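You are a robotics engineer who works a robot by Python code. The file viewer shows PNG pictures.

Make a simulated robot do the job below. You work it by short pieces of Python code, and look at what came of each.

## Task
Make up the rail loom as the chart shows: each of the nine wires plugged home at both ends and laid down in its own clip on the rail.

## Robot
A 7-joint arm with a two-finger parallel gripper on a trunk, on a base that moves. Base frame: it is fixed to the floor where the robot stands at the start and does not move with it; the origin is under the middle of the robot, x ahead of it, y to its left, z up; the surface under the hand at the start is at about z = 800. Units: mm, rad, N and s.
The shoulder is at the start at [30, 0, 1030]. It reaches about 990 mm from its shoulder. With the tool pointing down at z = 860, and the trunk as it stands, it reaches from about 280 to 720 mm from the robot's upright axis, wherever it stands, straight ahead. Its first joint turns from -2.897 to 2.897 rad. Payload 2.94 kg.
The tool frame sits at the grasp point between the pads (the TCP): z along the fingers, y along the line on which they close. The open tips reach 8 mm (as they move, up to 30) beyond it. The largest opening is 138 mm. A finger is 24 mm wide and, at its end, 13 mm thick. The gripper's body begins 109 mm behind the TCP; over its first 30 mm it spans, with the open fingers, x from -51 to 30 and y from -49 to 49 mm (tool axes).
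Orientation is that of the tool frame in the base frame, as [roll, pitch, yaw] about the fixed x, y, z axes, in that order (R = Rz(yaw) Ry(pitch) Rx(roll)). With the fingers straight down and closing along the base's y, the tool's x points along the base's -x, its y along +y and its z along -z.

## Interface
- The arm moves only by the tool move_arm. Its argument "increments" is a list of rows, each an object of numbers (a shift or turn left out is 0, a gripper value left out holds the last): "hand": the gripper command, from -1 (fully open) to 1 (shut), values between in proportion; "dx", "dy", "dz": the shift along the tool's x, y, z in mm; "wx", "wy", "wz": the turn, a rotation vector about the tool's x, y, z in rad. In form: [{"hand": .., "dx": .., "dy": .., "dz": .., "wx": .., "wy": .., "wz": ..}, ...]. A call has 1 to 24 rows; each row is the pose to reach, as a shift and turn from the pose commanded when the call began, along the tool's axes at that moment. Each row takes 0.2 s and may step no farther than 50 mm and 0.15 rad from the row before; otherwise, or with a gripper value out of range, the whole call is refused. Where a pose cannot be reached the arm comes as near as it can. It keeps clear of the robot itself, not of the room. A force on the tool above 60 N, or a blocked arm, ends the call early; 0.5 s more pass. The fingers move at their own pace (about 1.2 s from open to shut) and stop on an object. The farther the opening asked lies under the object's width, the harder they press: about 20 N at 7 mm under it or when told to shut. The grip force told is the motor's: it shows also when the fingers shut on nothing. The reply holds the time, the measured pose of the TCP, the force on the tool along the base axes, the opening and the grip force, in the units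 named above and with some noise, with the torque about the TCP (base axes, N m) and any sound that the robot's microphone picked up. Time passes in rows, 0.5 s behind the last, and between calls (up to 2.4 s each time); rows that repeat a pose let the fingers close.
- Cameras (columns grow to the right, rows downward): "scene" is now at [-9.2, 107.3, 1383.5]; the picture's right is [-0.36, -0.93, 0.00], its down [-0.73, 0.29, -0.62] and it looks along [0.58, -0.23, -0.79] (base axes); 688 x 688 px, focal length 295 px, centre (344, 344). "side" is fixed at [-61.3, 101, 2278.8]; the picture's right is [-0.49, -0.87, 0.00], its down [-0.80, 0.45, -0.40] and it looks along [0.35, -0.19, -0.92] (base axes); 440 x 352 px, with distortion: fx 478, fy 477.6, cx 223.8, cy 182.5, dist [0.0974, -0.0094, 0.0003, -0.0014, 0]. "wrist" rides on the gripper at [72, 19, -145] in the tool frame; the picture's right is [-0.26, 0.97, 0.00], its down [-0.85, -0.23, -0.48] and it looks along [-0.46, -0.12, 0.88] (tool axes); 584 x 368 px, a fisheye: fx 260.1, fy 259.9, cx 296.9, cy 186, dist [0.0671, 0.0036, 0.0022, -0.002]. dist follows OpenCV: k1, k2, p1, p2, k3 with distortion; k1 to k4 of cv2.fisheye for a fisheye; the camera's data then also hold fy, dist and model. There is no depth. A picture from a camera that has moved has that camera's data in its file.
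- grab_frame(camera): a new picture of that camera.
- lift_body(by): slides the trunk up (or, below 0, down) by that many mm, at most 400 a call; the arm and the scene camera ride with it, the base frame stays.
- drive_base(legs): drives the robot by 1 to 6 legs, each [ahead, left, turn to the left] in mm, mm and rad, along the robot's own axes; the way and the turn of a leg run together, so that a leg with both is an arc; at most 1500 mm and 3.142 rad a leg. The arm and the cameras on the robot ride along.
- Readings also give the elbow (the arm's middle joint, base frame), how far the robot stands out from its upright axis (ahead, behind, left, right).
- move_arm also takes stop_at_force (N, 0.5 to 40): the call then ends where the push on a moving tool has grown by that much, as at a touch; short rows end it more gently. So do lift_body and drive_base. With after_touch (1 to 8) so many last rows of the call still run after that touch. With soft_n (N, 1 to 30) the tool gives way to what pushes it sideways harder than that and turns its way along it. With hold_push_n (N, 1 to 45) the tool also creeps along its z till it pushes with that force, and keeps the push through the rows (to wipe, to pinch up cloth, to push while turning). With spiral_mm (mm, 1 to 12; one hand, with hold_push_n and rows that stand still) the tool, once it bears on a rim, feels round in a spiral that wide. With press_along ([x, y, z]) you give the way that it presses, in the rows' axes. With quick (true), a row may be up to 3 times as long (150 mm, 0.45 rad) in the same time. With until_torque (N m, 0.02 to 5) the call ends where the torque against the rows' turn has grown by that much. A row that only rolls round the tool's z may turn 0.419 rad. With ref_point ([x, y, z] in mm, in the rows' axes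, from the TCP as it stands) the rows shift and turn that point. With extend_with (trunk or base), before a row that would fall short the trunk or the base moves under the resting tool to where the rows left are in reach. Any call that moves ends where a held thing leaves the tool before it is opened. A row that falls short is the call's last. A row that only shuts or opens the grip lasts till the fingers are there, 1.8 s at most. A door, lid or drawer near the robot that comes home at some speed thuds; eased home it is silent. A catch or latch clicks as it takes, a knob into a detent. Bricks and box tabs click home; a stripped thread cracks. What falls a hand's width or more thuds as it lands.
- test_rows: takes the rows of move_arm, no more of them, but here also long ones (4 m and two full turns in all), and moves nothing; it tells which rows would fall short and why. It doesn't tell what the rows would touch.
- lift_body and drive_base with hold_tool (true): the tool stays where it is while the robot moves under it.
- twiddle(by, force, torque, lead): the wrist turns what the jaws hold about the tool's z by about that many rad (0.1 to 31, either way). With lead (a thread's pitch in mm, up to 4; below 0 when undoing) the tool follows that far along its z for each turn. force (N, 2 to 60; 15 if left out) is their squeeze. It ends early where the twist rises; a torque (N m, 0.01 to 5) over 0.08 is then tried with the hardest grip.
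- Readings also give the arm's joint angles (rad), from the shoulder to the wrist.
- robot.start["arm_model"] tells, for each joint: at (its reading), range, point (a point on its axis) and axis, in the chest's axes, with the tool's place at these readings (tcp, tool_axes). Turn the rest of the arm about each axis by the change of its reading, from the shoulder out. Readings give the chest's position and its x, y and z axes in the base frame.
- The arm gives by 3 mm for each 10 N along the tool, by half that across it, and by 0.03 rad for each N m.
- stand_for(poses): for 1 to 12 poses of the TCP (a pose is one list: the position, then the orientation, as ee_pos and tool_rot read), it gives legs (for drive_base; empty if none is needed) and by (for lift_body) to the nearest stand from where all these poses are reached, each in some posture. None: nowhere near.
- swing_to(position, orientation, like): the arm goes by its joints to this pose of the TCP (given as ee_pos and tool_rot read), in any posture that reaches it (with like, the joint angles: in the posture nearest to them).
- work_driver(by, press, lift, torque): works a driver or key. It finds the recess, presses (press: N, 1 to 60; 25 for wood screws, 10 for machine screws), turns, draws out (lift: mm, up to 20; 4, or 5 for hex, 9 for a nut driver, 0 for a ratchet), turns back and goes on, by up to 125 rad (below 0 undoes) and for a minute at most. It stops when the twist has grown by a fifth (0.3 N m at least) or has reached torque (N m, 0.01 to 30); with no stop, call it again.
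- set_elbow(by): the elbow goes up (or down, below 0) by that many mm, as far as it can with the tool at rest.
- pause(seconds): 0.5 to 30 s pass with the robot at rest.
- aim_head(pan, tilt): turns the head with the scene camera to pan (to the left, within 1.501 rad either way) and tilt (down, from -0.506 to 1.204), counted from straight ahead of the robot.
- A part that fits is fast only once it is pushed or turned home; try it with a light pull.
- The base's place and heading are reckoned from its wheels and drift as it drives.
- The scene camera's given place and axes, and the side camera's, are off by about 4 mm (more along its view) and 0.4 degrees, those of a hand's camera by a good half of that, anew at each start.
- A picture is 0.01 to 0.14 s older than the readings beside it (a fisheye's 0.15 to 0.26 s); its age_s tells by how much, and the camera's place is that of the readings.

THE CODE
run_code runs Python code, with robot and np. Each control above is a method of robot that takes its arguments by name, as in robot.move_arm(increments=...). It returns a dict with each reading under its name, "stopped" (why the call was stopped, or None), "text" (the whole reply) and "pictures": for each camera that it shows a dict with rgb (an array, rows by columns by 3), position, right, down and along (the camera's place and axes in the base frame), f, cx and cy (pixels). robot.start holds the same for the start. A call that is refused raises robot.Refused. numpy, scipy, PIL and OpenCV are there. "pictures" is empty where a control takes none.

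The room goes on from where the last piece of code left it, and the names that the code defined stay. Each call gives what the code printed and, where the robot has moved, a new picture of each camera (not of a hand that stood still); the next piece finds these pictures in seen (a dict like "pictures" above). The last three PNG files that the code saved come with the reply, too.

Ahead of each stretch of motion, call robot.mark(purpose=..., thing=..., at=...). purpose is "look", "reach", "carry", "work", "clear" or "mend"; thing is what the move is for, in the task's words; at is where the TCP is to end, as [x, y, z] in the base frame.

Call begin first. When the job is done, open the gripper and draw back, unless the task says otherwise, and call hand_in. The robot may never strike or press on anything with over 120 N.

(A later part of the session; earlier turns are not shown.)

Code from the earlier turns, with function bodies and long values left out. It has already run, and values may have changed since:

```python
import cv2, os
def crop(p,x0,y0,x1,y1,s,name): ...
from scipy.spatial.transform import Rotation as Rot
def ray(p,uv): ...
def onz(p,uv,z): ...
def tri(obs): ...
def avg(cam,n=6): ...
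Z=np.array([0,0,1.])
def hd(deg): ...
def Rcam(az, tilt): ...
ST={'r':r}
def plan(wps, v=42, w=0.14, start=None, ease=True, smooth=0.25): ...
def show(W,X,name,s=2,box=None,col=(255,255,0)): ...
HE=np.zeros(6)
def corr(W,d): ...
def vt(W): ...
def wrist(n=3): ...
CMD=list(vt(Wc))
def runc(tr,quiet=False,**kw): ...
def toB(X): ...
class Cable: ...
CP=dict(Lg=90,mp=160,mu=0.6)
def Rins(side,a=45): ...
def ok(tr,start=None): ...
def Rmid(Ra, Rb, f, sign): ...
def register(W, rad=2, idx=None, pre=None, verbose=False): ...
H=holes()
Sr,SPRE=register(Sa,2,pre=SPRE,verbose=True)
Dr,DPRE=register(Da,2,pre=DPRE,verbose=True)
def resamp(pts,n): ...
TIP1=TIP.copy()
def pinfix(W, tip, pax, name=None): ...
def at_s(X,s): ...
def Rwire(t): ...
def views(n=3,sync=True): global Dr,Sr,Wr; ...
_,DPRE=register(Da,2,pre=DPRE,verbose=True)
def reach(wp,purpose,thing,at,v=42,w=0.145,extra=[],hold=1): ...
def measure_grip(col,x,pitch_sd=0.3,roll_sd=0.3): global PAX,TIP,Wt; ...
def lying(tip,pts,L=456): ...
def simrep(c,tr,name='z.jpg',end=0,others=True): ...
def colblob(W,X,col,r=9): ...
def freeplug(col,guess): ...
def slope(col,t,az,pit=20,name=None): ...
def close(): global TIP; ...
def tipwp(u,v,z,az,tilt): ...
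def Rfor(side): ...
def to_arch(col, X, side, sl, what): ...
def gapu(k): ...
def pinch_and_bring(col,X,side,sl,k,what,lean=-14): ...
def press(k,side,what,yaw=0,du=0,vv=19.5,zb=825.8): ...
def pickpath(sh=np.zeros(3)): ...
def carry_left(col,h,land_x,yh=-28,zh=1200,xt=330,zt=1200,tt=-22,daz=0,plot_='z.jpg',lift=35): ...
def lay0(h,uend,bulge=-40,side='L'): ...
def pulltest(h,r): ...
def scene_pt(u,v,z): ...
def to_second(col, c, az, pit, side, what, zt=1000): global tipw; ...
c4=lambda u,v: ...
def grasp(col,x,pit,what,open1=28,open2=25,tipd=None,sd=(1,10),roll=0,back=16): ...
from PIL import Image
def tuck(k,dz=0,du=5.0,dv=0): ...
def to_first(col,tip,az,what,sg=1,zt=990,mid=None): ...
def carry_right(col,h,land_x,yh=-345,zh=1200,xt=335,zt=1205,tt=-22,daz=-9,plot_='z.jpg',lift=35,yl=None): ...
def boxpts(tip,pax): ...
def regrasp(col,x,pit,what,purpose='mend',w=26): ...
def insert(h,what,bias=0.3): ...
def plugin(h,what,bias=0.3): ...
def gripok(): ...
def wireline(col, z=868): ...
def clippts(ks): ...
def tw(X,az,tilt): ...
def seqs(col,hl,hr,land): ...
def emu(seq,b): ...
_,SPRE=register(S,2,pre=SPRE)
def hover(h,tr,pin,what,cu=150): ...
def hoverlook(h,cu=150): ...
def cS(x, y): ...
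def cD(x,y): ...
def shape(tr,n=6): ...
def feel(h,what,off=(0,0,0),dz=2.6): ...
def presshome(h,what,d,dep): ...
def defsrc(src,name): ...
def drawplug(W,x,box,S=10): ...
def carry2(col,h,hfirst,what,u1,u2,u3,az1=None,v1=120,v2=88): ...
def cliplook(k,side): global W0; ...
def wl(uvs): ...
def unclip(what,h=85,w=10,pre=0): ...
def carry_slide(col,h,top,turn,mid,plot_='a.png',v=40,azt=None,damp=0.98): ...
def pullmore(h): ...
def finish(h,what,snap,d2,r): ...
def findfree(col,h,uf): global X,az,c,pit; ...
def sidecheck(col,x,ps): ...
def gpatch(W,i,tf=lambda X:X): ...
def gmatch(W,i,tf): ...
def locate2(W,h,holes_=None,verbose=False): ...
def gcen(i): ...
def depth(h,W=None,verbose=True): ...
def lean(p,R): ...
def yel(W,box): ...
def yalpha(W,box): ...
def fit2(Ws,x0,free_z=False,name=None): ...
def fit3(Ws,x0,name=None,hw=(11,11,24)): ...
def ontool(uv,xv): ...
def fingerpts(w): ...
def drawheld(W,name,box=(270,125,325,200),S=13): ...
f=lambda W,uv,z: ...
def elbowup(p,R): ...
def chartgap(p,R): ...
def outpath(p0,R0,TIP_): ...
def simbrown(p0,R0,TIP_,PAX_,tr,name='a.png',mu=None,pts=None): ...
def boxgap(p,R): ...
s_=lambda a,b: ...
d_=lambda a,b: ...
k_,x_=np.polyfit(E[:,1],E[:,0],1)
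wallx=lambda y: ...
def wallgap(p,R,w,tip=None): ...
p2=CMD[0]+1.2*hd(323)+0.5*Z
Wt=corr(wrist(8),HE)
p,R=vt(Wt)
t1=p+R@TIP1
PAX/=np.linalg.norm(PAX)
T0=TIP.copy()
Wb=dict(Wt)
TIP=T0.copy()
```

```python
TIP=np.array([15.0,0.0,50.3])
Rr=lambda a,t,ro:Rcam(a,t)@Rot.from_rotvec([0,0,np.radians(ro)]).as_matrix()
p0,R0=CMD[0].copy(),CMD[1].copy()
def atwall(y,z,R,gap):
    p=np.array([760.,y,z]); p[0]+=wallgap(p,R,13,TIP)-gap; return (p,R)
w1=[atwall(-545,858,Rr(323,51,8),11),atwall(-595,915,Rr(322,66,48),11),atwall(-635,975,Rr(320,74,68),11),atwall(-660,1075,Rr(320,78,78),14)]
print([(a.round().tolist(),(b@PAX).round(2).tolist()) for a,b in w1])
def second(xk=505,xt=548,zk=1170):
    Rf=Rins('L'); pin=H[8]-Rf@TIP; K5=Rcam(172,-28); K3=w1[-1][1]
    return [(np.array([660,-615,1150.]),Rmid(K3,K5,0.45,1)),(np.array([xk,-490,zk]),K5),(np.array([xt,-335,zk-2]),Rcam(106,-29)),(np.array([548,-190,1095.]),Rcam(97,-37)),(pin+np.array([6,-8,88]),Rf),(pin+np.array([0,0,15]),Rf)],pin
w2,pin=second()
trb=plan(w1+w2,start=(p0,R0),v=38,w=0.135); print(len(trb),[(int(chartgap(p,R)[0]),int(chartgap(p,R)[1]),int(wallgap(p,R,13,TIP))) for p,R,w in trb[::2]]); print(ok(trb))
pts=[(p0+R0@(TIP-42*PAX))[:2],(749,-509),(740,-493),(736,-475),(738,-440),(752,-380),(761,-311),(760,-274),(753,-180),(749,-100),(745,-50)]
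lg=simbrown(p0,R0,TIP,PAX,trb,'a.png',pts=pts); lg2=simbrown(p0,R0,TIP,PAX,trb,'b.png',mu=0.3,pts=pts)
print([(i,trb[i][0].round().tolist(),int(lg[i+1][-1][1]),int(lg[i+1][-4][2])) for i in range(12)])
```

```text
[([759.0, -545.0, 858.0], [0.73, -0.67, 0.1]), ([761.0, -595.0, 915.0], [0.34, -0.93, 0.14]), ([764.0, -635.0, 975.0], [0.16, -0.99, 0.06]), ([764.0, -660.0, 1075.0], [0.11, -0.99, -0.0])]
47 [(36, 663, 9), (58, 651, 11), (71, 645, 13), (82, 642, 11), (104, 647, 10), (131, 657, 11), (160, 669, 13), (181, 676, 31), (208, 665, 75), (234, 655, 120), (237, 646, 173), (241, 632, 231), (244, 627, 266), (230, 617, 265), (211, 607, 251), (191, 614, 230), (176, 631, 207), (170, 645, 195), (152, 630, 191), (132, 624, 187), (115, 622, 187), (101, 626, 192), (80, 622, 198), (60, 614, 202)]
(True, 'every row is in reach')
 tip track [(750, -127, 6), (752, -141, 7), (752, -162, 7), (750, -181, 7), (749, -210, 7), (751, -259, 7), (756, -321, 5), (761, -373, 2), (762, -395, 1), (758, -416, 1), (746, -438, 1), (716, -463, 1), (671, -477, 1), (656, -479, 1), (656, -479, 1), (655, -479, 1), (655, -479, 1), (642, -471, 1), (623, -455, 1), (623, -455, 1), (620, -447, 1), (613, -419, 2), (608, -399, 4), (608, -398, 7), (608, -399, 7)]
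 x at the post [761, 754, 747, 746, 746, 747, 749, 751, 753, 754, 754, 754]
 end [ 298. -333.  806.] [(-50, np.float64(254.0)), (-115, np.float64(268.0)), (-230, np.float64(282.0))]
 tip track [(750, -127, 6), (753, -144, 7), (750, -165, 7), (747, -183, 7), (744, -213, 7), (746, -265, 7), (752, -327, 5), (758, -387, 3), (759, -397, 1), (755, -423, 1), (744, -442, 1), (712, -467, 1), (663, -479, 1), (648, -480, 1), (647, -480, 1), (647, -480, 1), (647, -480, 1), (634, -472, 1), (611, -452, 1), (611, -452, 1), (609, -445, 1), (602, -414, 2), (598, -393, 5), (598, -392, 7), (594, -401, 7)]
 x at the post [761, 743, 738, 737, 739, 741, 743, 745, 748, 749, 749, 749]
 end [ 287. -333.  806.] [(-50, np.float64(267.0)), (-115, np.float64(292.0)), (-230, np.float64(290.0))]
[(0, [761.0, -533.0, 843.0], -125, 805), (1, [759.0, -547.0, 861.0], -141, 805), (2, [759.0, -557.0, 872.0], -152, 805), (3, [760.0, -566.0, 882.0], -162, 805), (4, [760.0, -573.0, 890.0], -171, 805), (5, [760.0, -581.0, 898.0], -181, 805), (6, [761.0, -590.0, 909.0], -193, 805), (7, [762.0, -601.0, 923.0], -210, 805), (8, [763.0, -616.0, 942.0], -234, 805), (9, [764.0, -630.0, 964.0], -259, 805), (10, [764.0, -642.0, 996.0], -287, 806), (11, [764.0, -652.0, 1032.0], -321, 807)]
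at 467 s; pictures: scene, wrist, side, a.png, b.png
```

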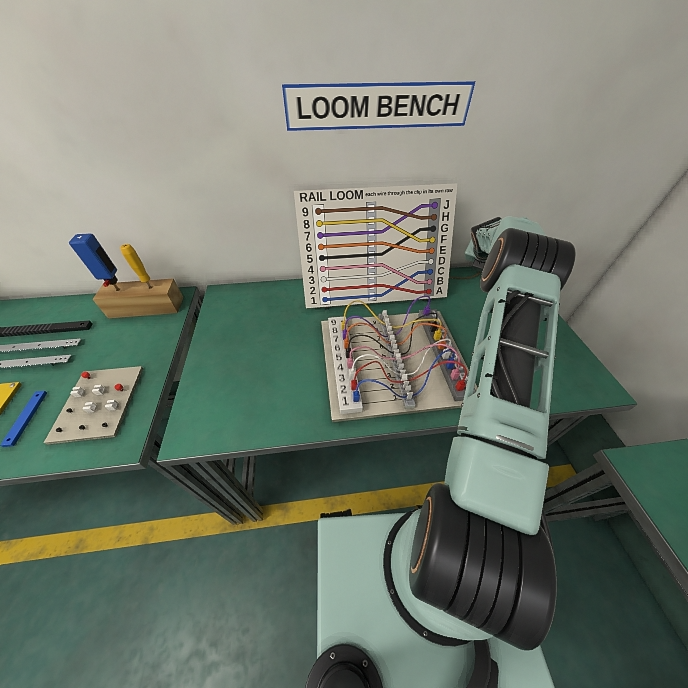

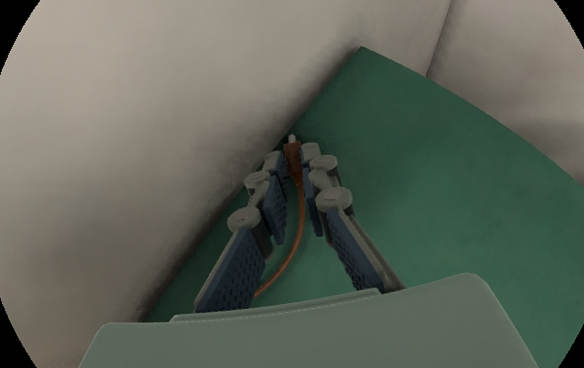

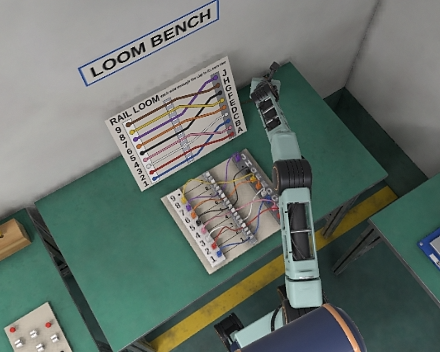

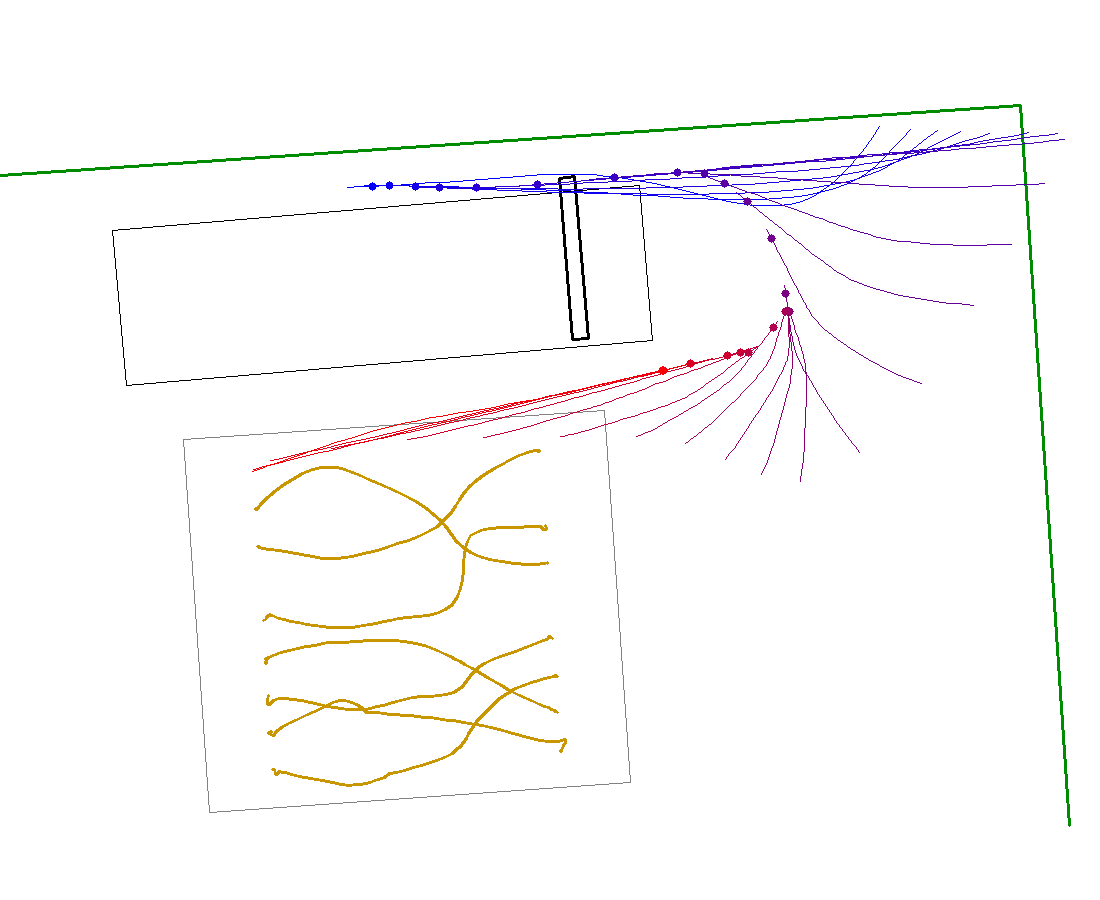

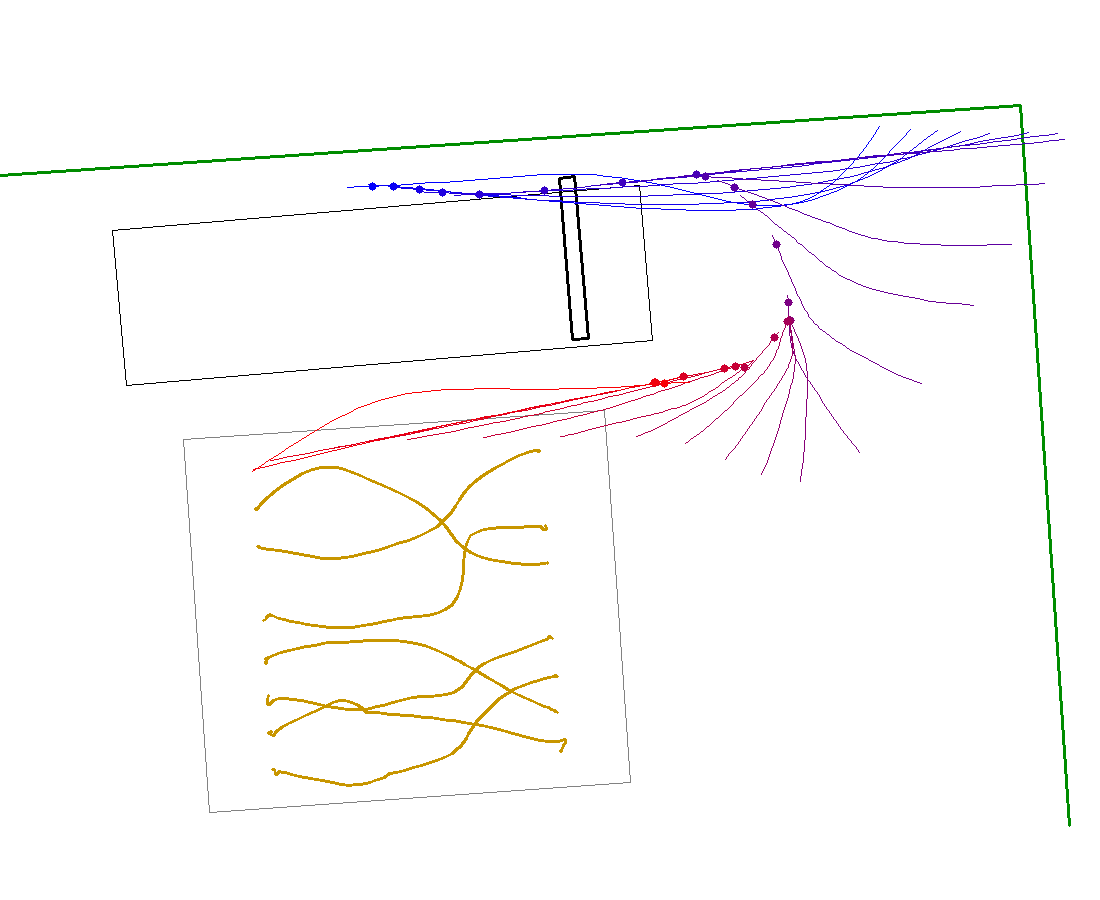

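```python
robot.mark(purpose='carry',thing='brown wire, out from behind the chart',at=w1[-1][0].round().tolist())
t1_=plan(w1[:2]+[trb[8][:2]],start=(p0,R0),v=30,w=0.135); r=runc(t1_)
if not r['stopped']:
    t2_=plan([trb[9][:2],trb[10][:2],trb[11][:2]],start=tuple(CMD),v=10,w=0.1,ease=False); r=runc(t2_,stop_at_force=2.5); print(r['stopped'],r['ft_force'])
views(); crop(Dr,200,30,340,170,7,'a.png'); crop(Sr,400,170,600,340,5,'b.png')
```

```text
t 469.9 p [ 762.1 -617.4  942.2] z [ 0.73 -0.59 -0.34] x [-0.4  -0.77  0.49] F [0.2, 0.0, -0.3] T [0.01, -0.01, -0.03] w 13.0 ff 17.8 q [ 0.21  1.11 -0.58  1.05 -0.11 -0.12 -1.47] stop None
   >> joints allow a turn about the tool's z of: [6.283, -3.84]
   vt [ 762.3  -615.74  943.25] err [-0.78  0.06  1.67] rot err mrad [ 2.  0. -5.]
t 474.5 p [ 763.6 -654.6 1032.7] z [ 0.74 -0.63 -0.24] x [-0.57 -0.78  0.27] F [0.6, 0.2, -0.4] T [-0.03, 0.02, 0.01] w 13.0 ff 17.7 q [ 0.28  1.06 -0.56  0.93 -0.02 -0.08 -1.35] stop None
   >> joints allow a turn about the tool's z of: [6.283, -4.189]
   vt [ 762.99 -652.94 1032.67] err [-1.46 -0.46  0.69] rot err mrad [ 3. -1. -8.]
None [0.6, 0.2, -0.4]
reg: too few holes
at 476 s; pictures: scene, wrist, side, a.png, b.png
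```

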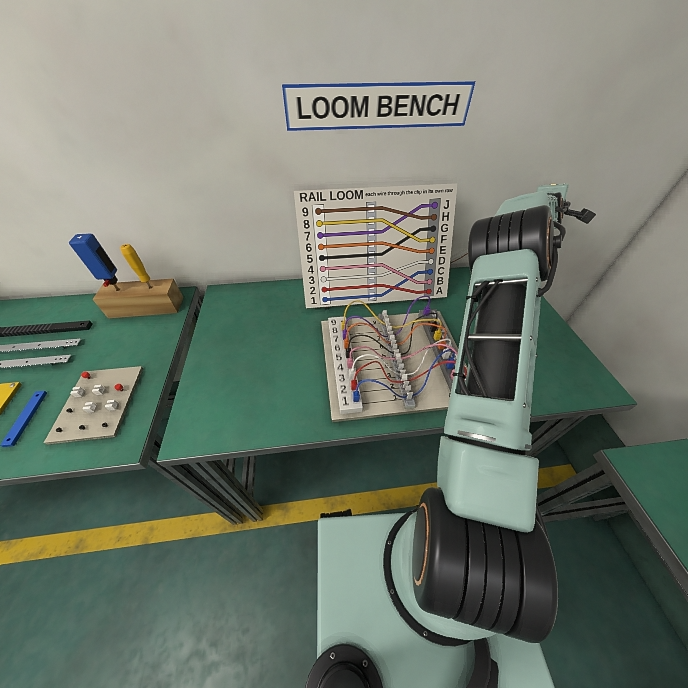

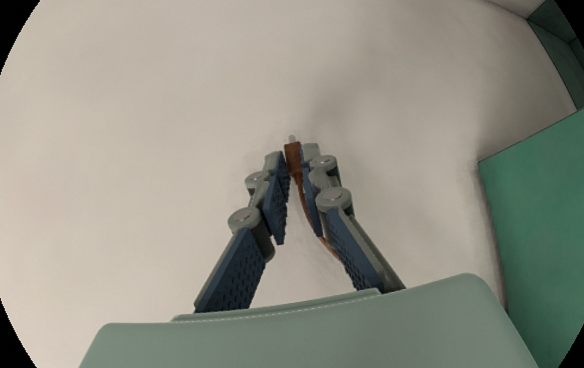

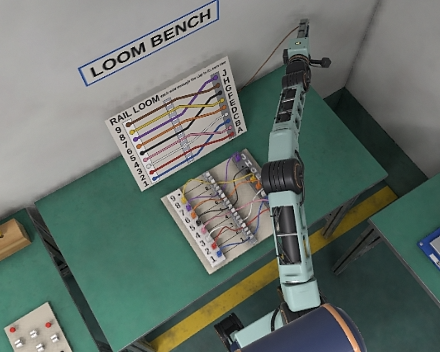

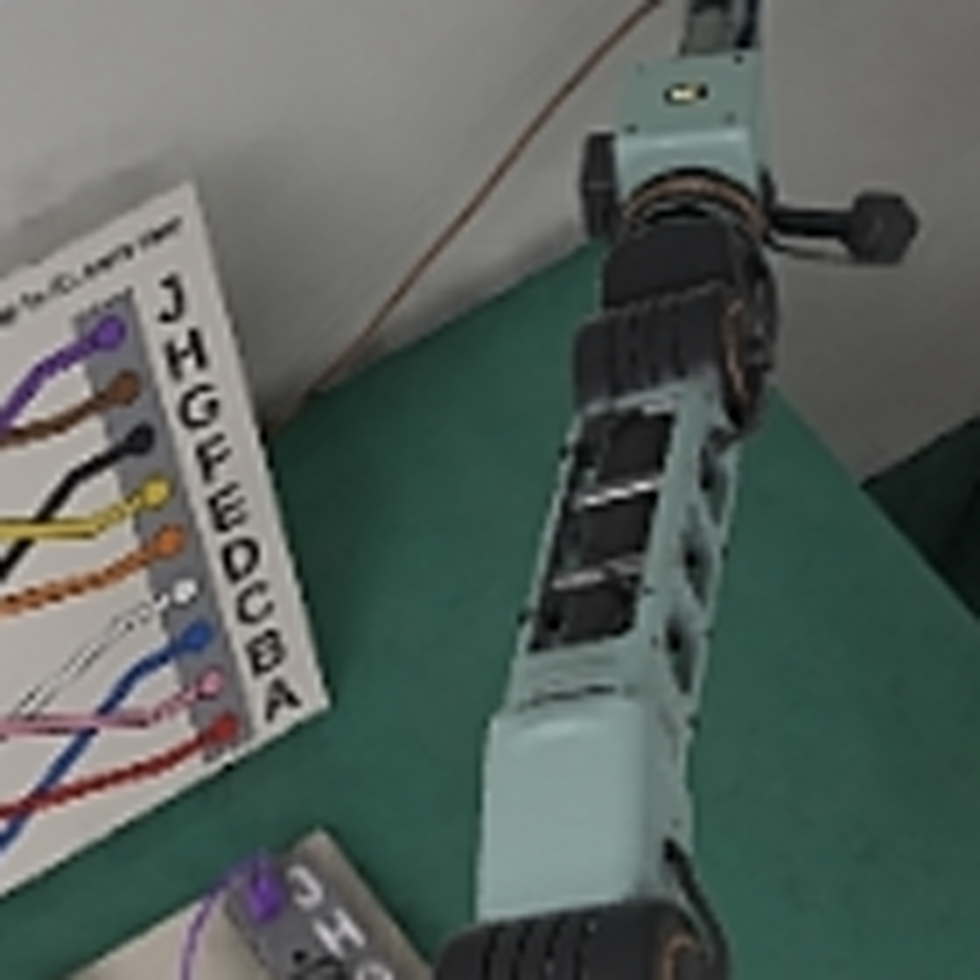

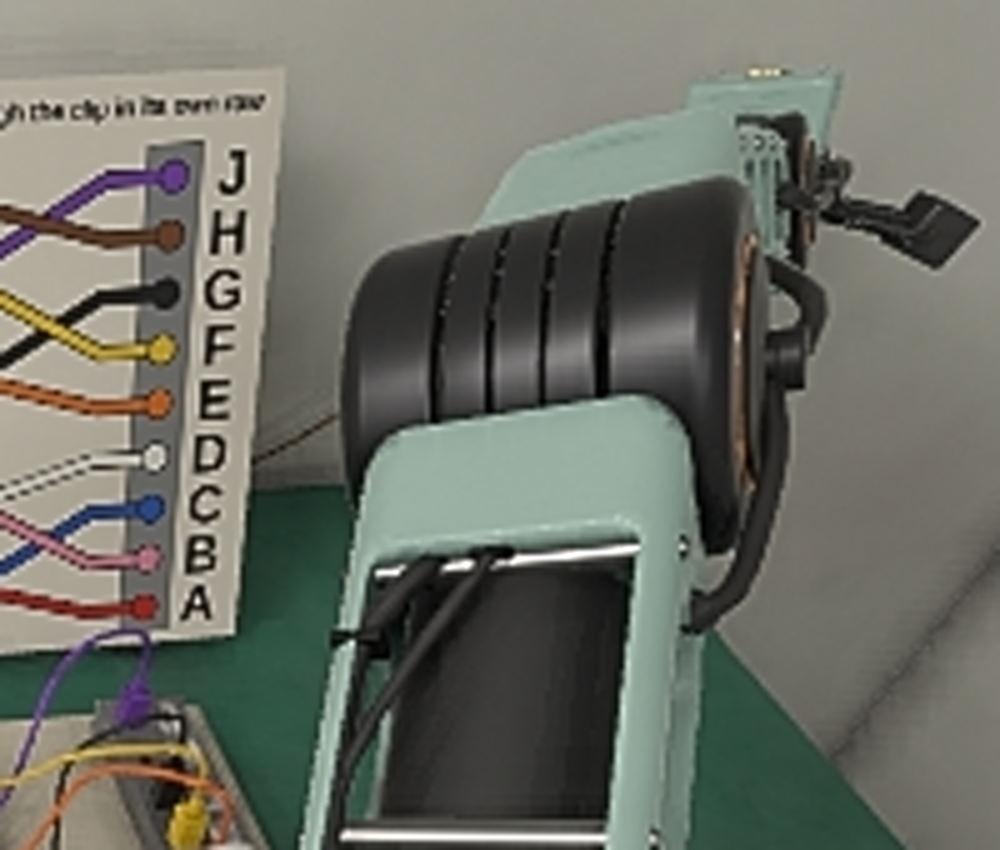

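```python
S8,_=register(avg('scene',12),2,pre=SPRE); D8,_=register(avg('side',12),2,pre=DPRE)
def onwall(W,uv,d):
    o=W['position']; r_=ray(W,np.array(uv,float))[0]; s=(x_+k_*o[1]-d-o[0])/(r_[0]-k_*r_[1]); return (o+s*r_).round()
for d in (22,34):
    print(d,'side',[onwall(D8,(200+a/7-.43,30+b/7-.43),d).tolist() for a,b in ((655,3),(560,97),(480,200),(400,295),(340,365),(275,425))])
    print(d,'scene',[onwall(S8,(400+a/5-.4,170+b/5-.4),d).tolist() for a,b in ((335,415),(290,442),(252,463))])
print('sim',lg[12][::3].round().tolist()); print('sim2',lg2[12][::3].round().tolist())
show(D8,lg2[12],'a.png',8,(215,5,335,125)); Wb=dict(Wr); drawheld(Wr,'b.png',box=(270,120,325,200))
print(robot.pause.__doc__ if False else ST['r'].get('mean force'))
```

```text
22 side [[789.0, -632.0, 1009.0], [786.0, -582.0, 976.0], [784.0, -541.0, 928.0], [781.0, -497.0, 885.0], [779.0, -462.0, 852.0], [777.0, -424.0, 830.0]]
22 scene [[780.0, -466.0, 866.0], [778.0, -441.0, 848.0], [777.0, -420.0, 834.0]]
34 side [[777.0, -621.0, 1028.0], [774.0, -572.0, 996.0], [771.0, -531.0, 948.0], [769.0, -488.0, 906.0], [767.0, -454.0, 873.0], [765.0, -416.0, 851.0]]
34 scene [[767.0, -459.0, 874.0], [766.0, -435.0, 856.0], [765.0, -414.0, 842.0]]
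sim [[793.0, -696.0, 1024.0], [790.0, -666.0, 1023.0], [786.0, -637.0, 1017.0], [783.0, -614.0, 998.0], [781.0, -594.0, 976.0], [779.0, -576.0, 952.0], [778.0, -558.0, 928.0], [776.0, -539.0, 905.0], [774.0, -519.0, 883.0], [772.0, -497.0, 863.0], [770.0, -473.0, 845.0], [768.0, -447.0, 830.0], [765.0, -419.0, 819.0], [763.0, -391.0, 812.0], [760.0, -361.0, 808.0], [757.0, -331.0, 806.0]]
sim2 [[793.0, -696.0, 1024.0], [790.0, -666.0, 1023.0], [786.0, -637.0, 1017.0], [783.0, -614.0, 998.0], [781.0, -595.0, 975.0], [779.0, -578.0, 950.0], [777.0, -562.0, 925.0], [775.0, -545.0, 901.0], [773.0, -525.0, 878.0], [771.0, -504.0, 857.0], [768.0, -480.0, 839.0], [765.0, -454.0, 825.0], [763.0, -426.0, 815.0], [759.0, -397.0, 809.0], [756.0, -367.0, 807.0], [753.0, -338.0, 806.0]]
None
at 476 s; pictures: a.png, b.png
```

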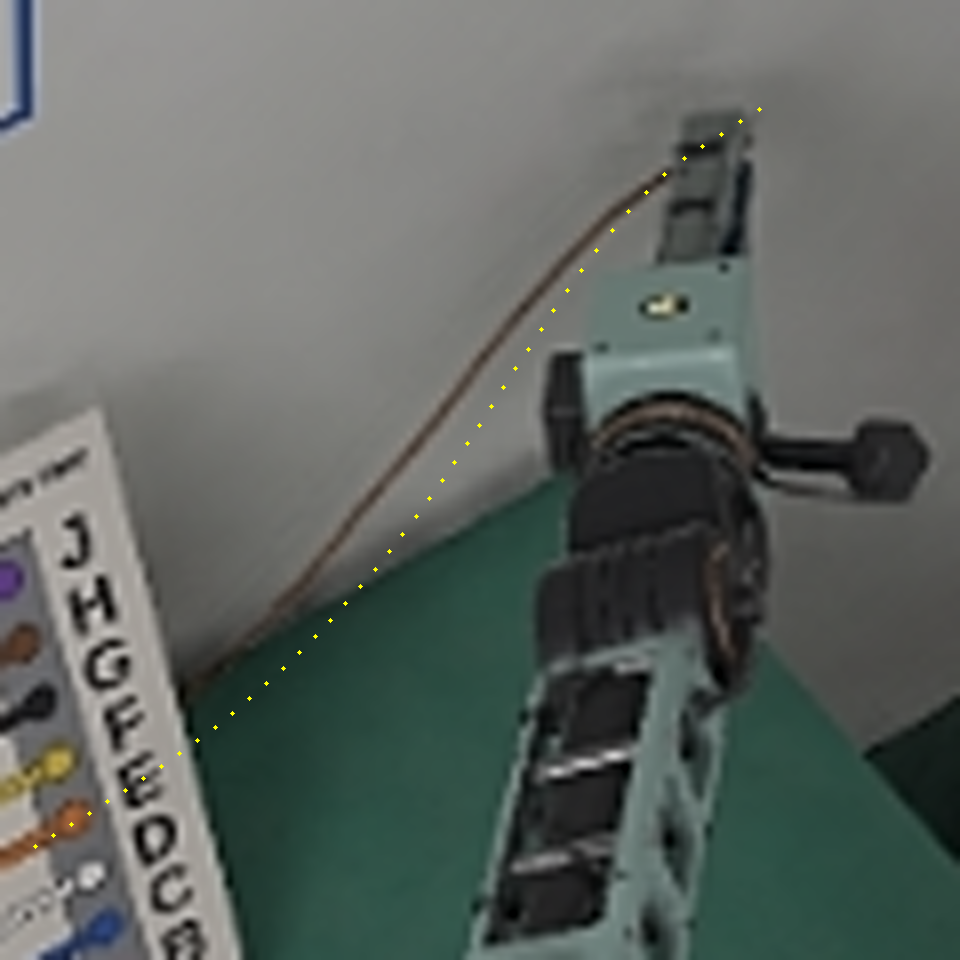

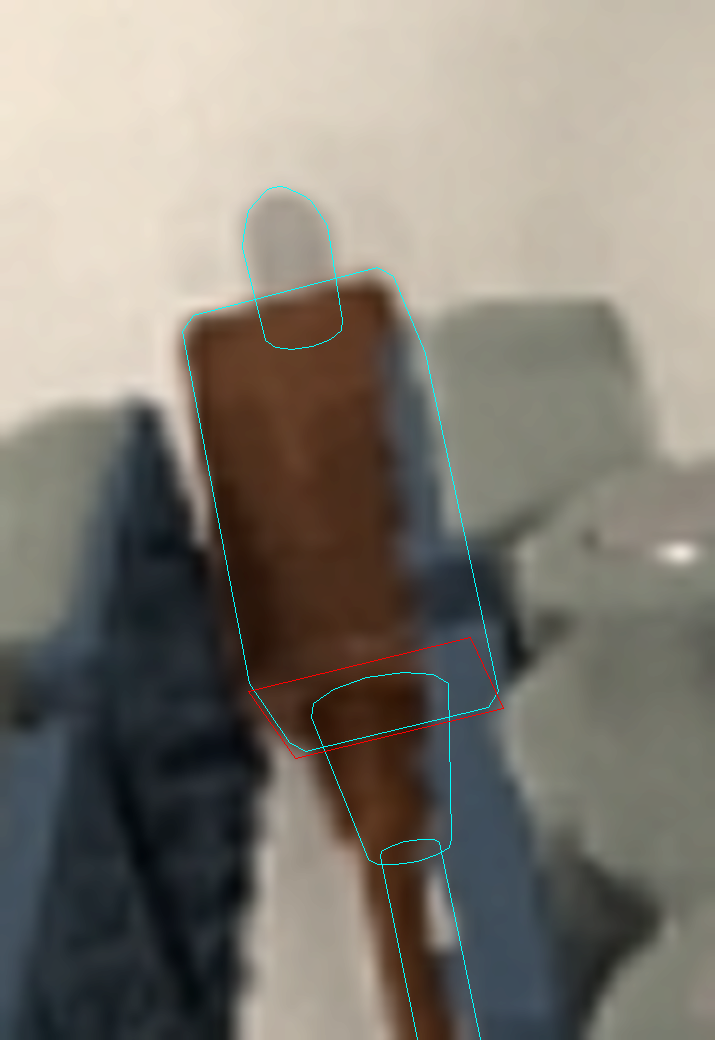

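```python
TIP=np.array([14.9,-0.1,50.2])
p0,R0=CMD[0].copy(),CMD[1].copy()
w2,pin=second(xk=503,xt=546,zk=1172)
tru=plan([w1[-1]]+w2[:3],start=(p0,R0),v=36,w=0.13); trd=plan(w2[3:],start=tru[-1][:2],v=38,w=0.135)
print(len(tru),len(trd),ok(tru+trd),[(int(chartgap(p,R)[0]),int(chartgap(p,R)[1]),int(wallgap(p,R,13,TIP)),int(lean(p,R))) for p,R,w in tru[::2]])
def simfrom(X,p0,R0,tr,**kw):
    c_=Cable(X,**dict(CP,**kw)); c_.damp=0.98; log=[c_.x.copy()]; c_.follow((p0,R0),tr,TIP,PAX,end=0,log=log); log.append(c_.x.copy())
    print(' tip track',[tuple(int(q) for q in (x[-1][0],x[-1][1],x[-1][2]-800)) for x in log[::2]]); b=toB(c_.x); print(' end',b[-3].round(),[(v,int(np.interp(v,b[8:,1][::-1],b[8:,0][::-1]))) for v in (-50,-115,-230)]); return log
for kw in ({},dict(Lg=110),dict(Lg=110,mu=0.4)): simfrom(lg[12],p0,R0,tru+[tru[-1]]*3+trd,**kw)
```

```text
25 13 (True, 'every row is in reach') [(153, 666, 13, 62), (173, 676, 21, 58), (198, 671, 56, 51), (222, 658, 100, 44), (237, 652, 144, 38), (238, 639, 200, 31), (245, 628, 249, 26), (244, 630, 272, 24), (231, 609, 267, 19), (219, 596, 262, 17), (207, 600, 247, 17), (191, 620, 222, 22), (174, 648, 198, 29)]
 tip track [(756, -321, 5), (760, -363, 2), (762, -386, 1), (761, -408, 1), (753, -428, 1), (735, -450, 1), (693, -474, 1), (653, -481, 1), (647, -481, 1), (646, -481, 1), (635, -481, 1), (626, -477, 1), (616, -471, 1), (614, -468, 1), (614, -468, 1), (614, -468, 1), (613, -467, 1), (608, -448, 1), (602, -421, 2), (598, -402, 4), (598, -401, 7), (599, -401, 7)]
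 end [ 288. -334.  806.] [(-50, 251), (-115, 264), (-230, 275)]
 tip track [(756, -321, 5), (759, -356, 1), (761, -384, 1), (759, -411, 1), (743, -445, 1), (706, -476, 1), (622, -485, 3), (596, -437, 15), (642, -473, 17), (612, -541, 19), (577, -499, 13), (605, -471, 15), (591, -463, 15), (564, -449, 12), (577, -458, 14), (585, -436, 1), (584, -433, 1), (584, -433, 1), (581, -411, 1), (579, -397, 1), (580, -398, 4), (580, -398, 4)]
 end [ 271. -330.  806.] [(-50, 245), (-115, 251), (-230, 262)]
 tip track [(756, -321, 5), (759, -357, 1), (761, -385, 1), (759, -412, 1), (742, -447, 1), (703, -478, 1), (622, -484, 3), (597, -437, 15), (642, -474, 17), (612, -541, 19), (578, -499, 13), (605, -471, 15), (591, -463, 15), (564, -449, 12), (577, -458, 14), (585, -435, 1), (583, -428, 1), (583, -428, 1), (581, -408, 1), (579, -395, 1), (579, -395, 4), (580, -401, 5)]
 end [ 271. -333.  806.] [(-50, 246), (-115, 255), (-230, 264)]
at 476 s; pictures: scene, wrist, side
```

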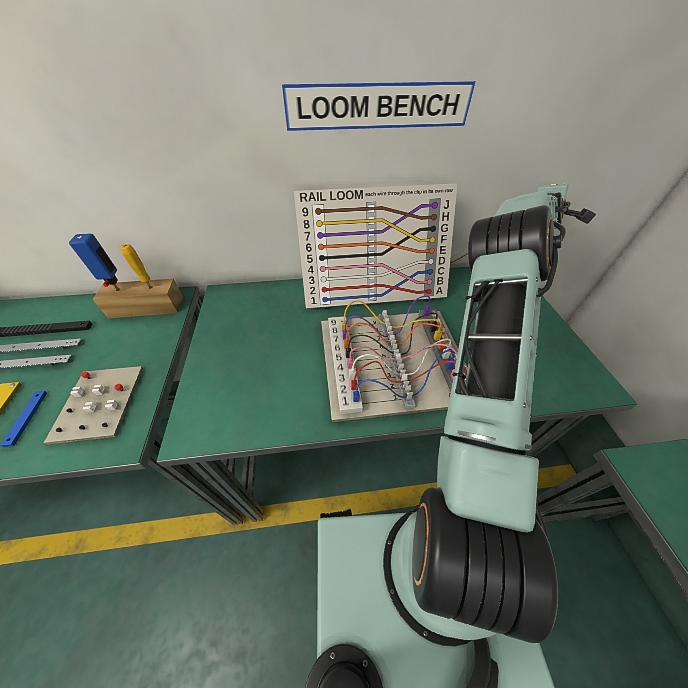

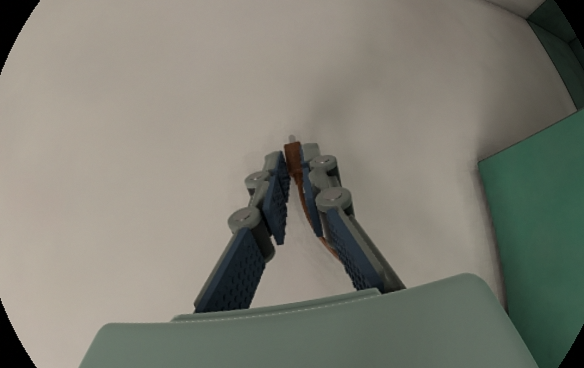

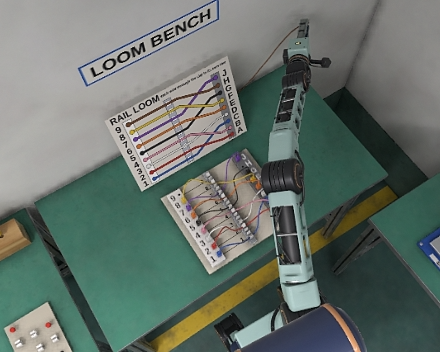

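```python
w2,pin=second(xk=503,xt=546,zk=1166); w2[2]=(np.array([546,-338,1167.]),w2[2][1])
tru=plan([w1[-1]]+w2[:3],start=(p0,R0),v=36,w=0.13); o=ok(tru); print(o)
if o[0]:
    robot.mark(purpose='carry',thing='brown wire, first plug to socket 9',at=(pin+[0,0,15]).round().tolist())
    r=runc(tru+[tru[-1]]); print(r['elbow']); views(); crop(Dr,190,60,330,200,7,'a.png'); crop(Sr,380,170,580,360,5,'b.png')
```

```text
(True, 'every row is in reach')
t 482.6 p [ 548.4 -338.  1169.3] z [ 0.14 -0.46 -0.88] x [-0.24  0.85 -0.48] F [-1.0, -0.2, -0.3] T [0.0, 0.0, 0.04] w 13.0 ff 17.5 q [-0.16  0.46 -0.46  1.04 -0.23  1.43  1.06] stop None
   >> joints allow a turn about the tool's z of: [2.094, -4.189]
   vt [ 546.16 -337.1  1169.75] err [0.16 0.9  2.75] rot err mrad [11. -2.  2.]
[172.8, -140.5, 1335.6]
reg: too few holes
at 484 s; pictures: scene, wrist, side, a.png, b.png
```

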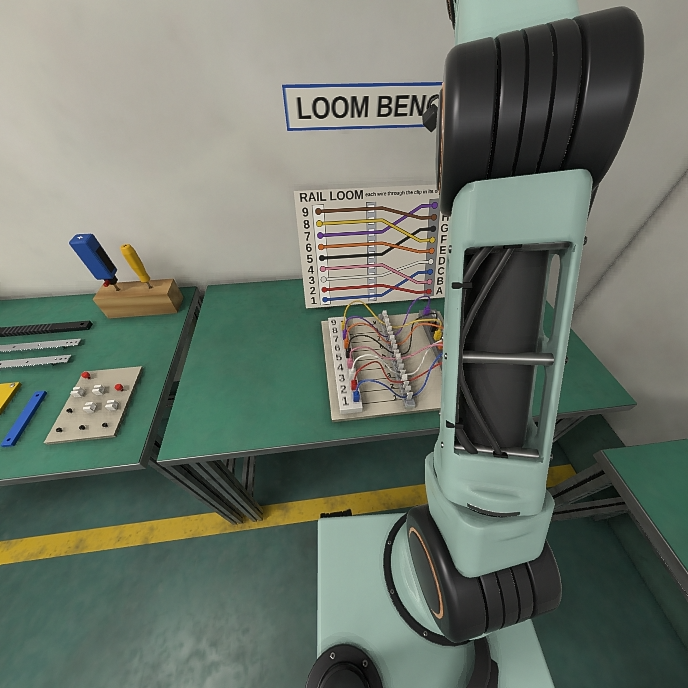

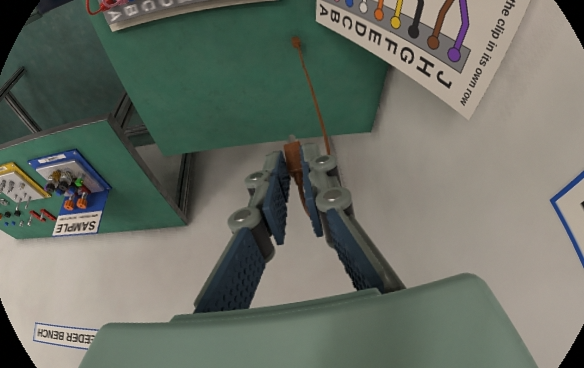

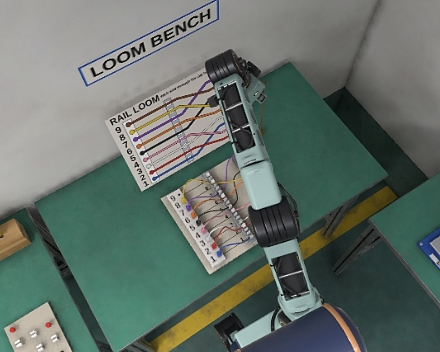

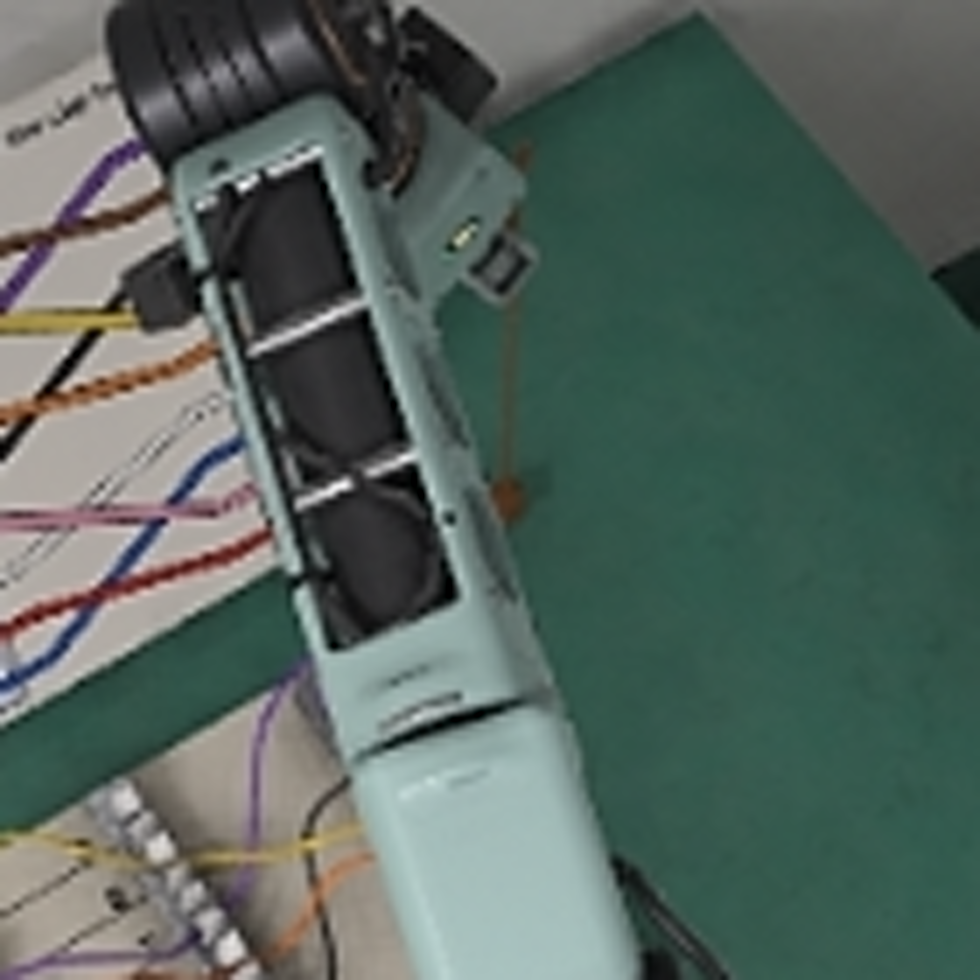

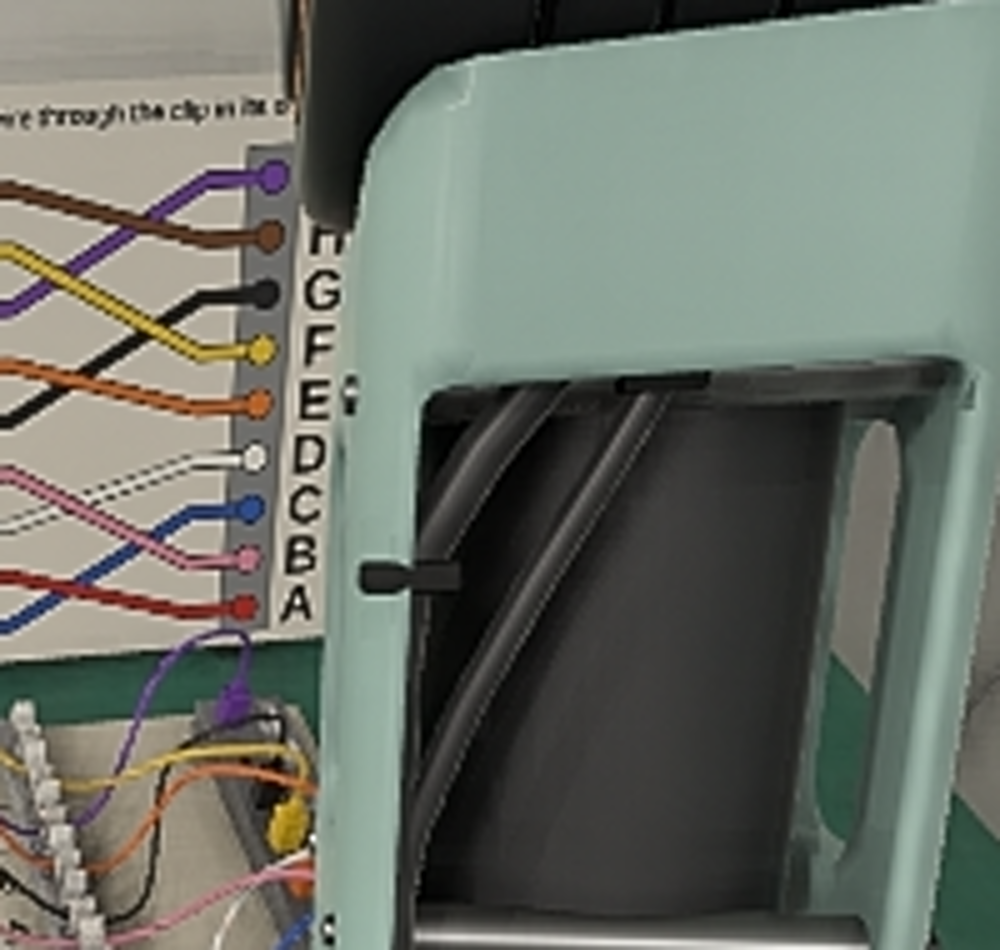

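```python
crop(Wr,270,20,330,80,12,'b.png')
P,e=tri([(Wr,np.array([296.,42.5])),(Dr,np.array([190+508/7-.43,60+500/7-.43]))]); print(P,e,toB(P))
p0,R0=CMD[0].copy(),CMD[1].copy(); tip=p0+R0@TIP; a=R0@PAX; b=np.r_[P[:2]-tip[:2],0]; b/=np.linalg.norm(b)
Xh=resamp([tip,tip-42*a,tip-65*a+8*b,tip-70*a+40*b,np.r_[(tip+85*b)[:2],1150],np.r_[P[:2],1000],np.r_[P[:2],801]],200); print(at_s(Xh,0)[2])
trd=plan(w2[3:],start=(p0,R0),v=36,w=0.135); print(len(trd),ok(trd))
for kw in (dict(Lg=100),dict(Lg=110,mu=0.4)): simfrom(Xh,p0,R0,[(p0,R0,0)]*3+trd,**kw)
```

```text
[ 597.07 -412.75  817.59] [array([0.4, 1.1]), array([-0.3,  0.5])] [[ 288.12 -365.1   817.59]]
507.2026349253521
14 (True, 'every row is in reach')
 tip track [(597, -412, 1), (597, -412, 0), (597, -412, 0), (597, -412, 0), (596, -413, 1), (595, -415, 2), (594, -417, 4), (594, -417, 3), (593, -417, 3), (593, -418, 3)]
 end [ 275. -351.  808.] [(-50, 209), (-115, 185), (-230, 213)]
 tip track [(597, -412, 1), (603, -419, 0), (603, -419, 0), (603, -419, 0), (603, -419, 0), (601, -422, 2), (600, -422, 1), (597, -424, 4), (591, -425, 8), (584, -424, 8)]
 end [ 281. -355.  806.] [(-50, 273), (-115, 307), (-230, 313)]
at 486 s; pictures: scene, wrist, side, b.png
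```

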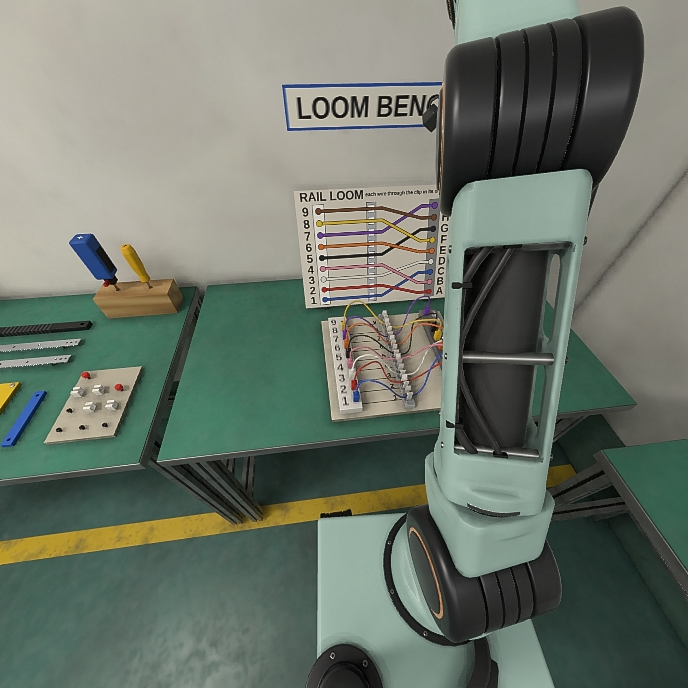

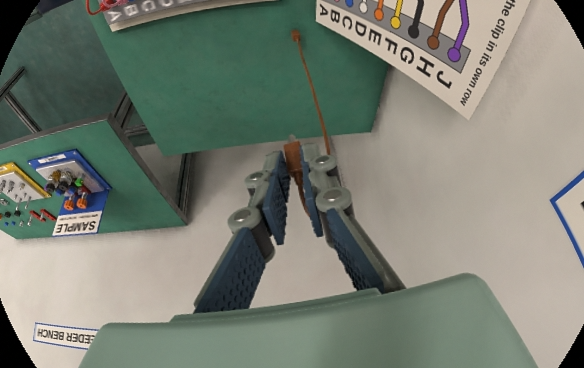

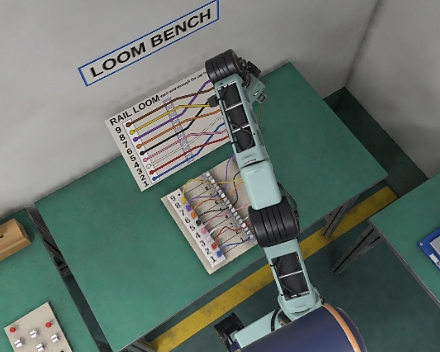

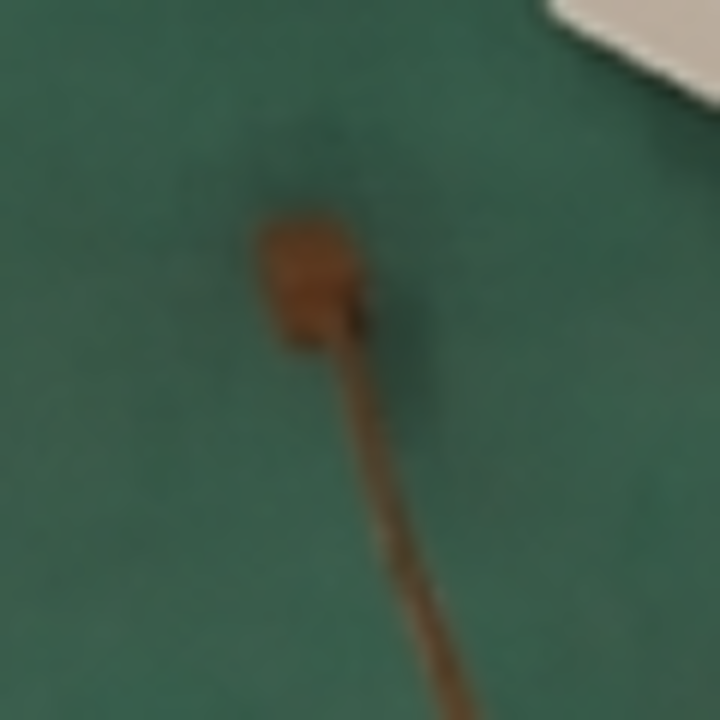

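```python
ims=[]
for i in range(6):
    g=robot.grab_frame(camera='wrist'); W=g['pictures']['wrist']; ims.append(cv2.resize(W['rgb'][15:75,275:325],None,fx=5,fy=5,interpolation=cv2.INTER_CUBIC)); print(g.get('clock'),end=' ')
Image.fromarray(np.hstack(ims)).save('b.png'); views(); crop(Dr,235,100,295,150,14,'a.png'); crop(Wr,260,15,380,175,6,'c.png')
```

```text
None None None None None None reg: too few holes
at 486 s; pictures: b.png, a.png, c.png
```

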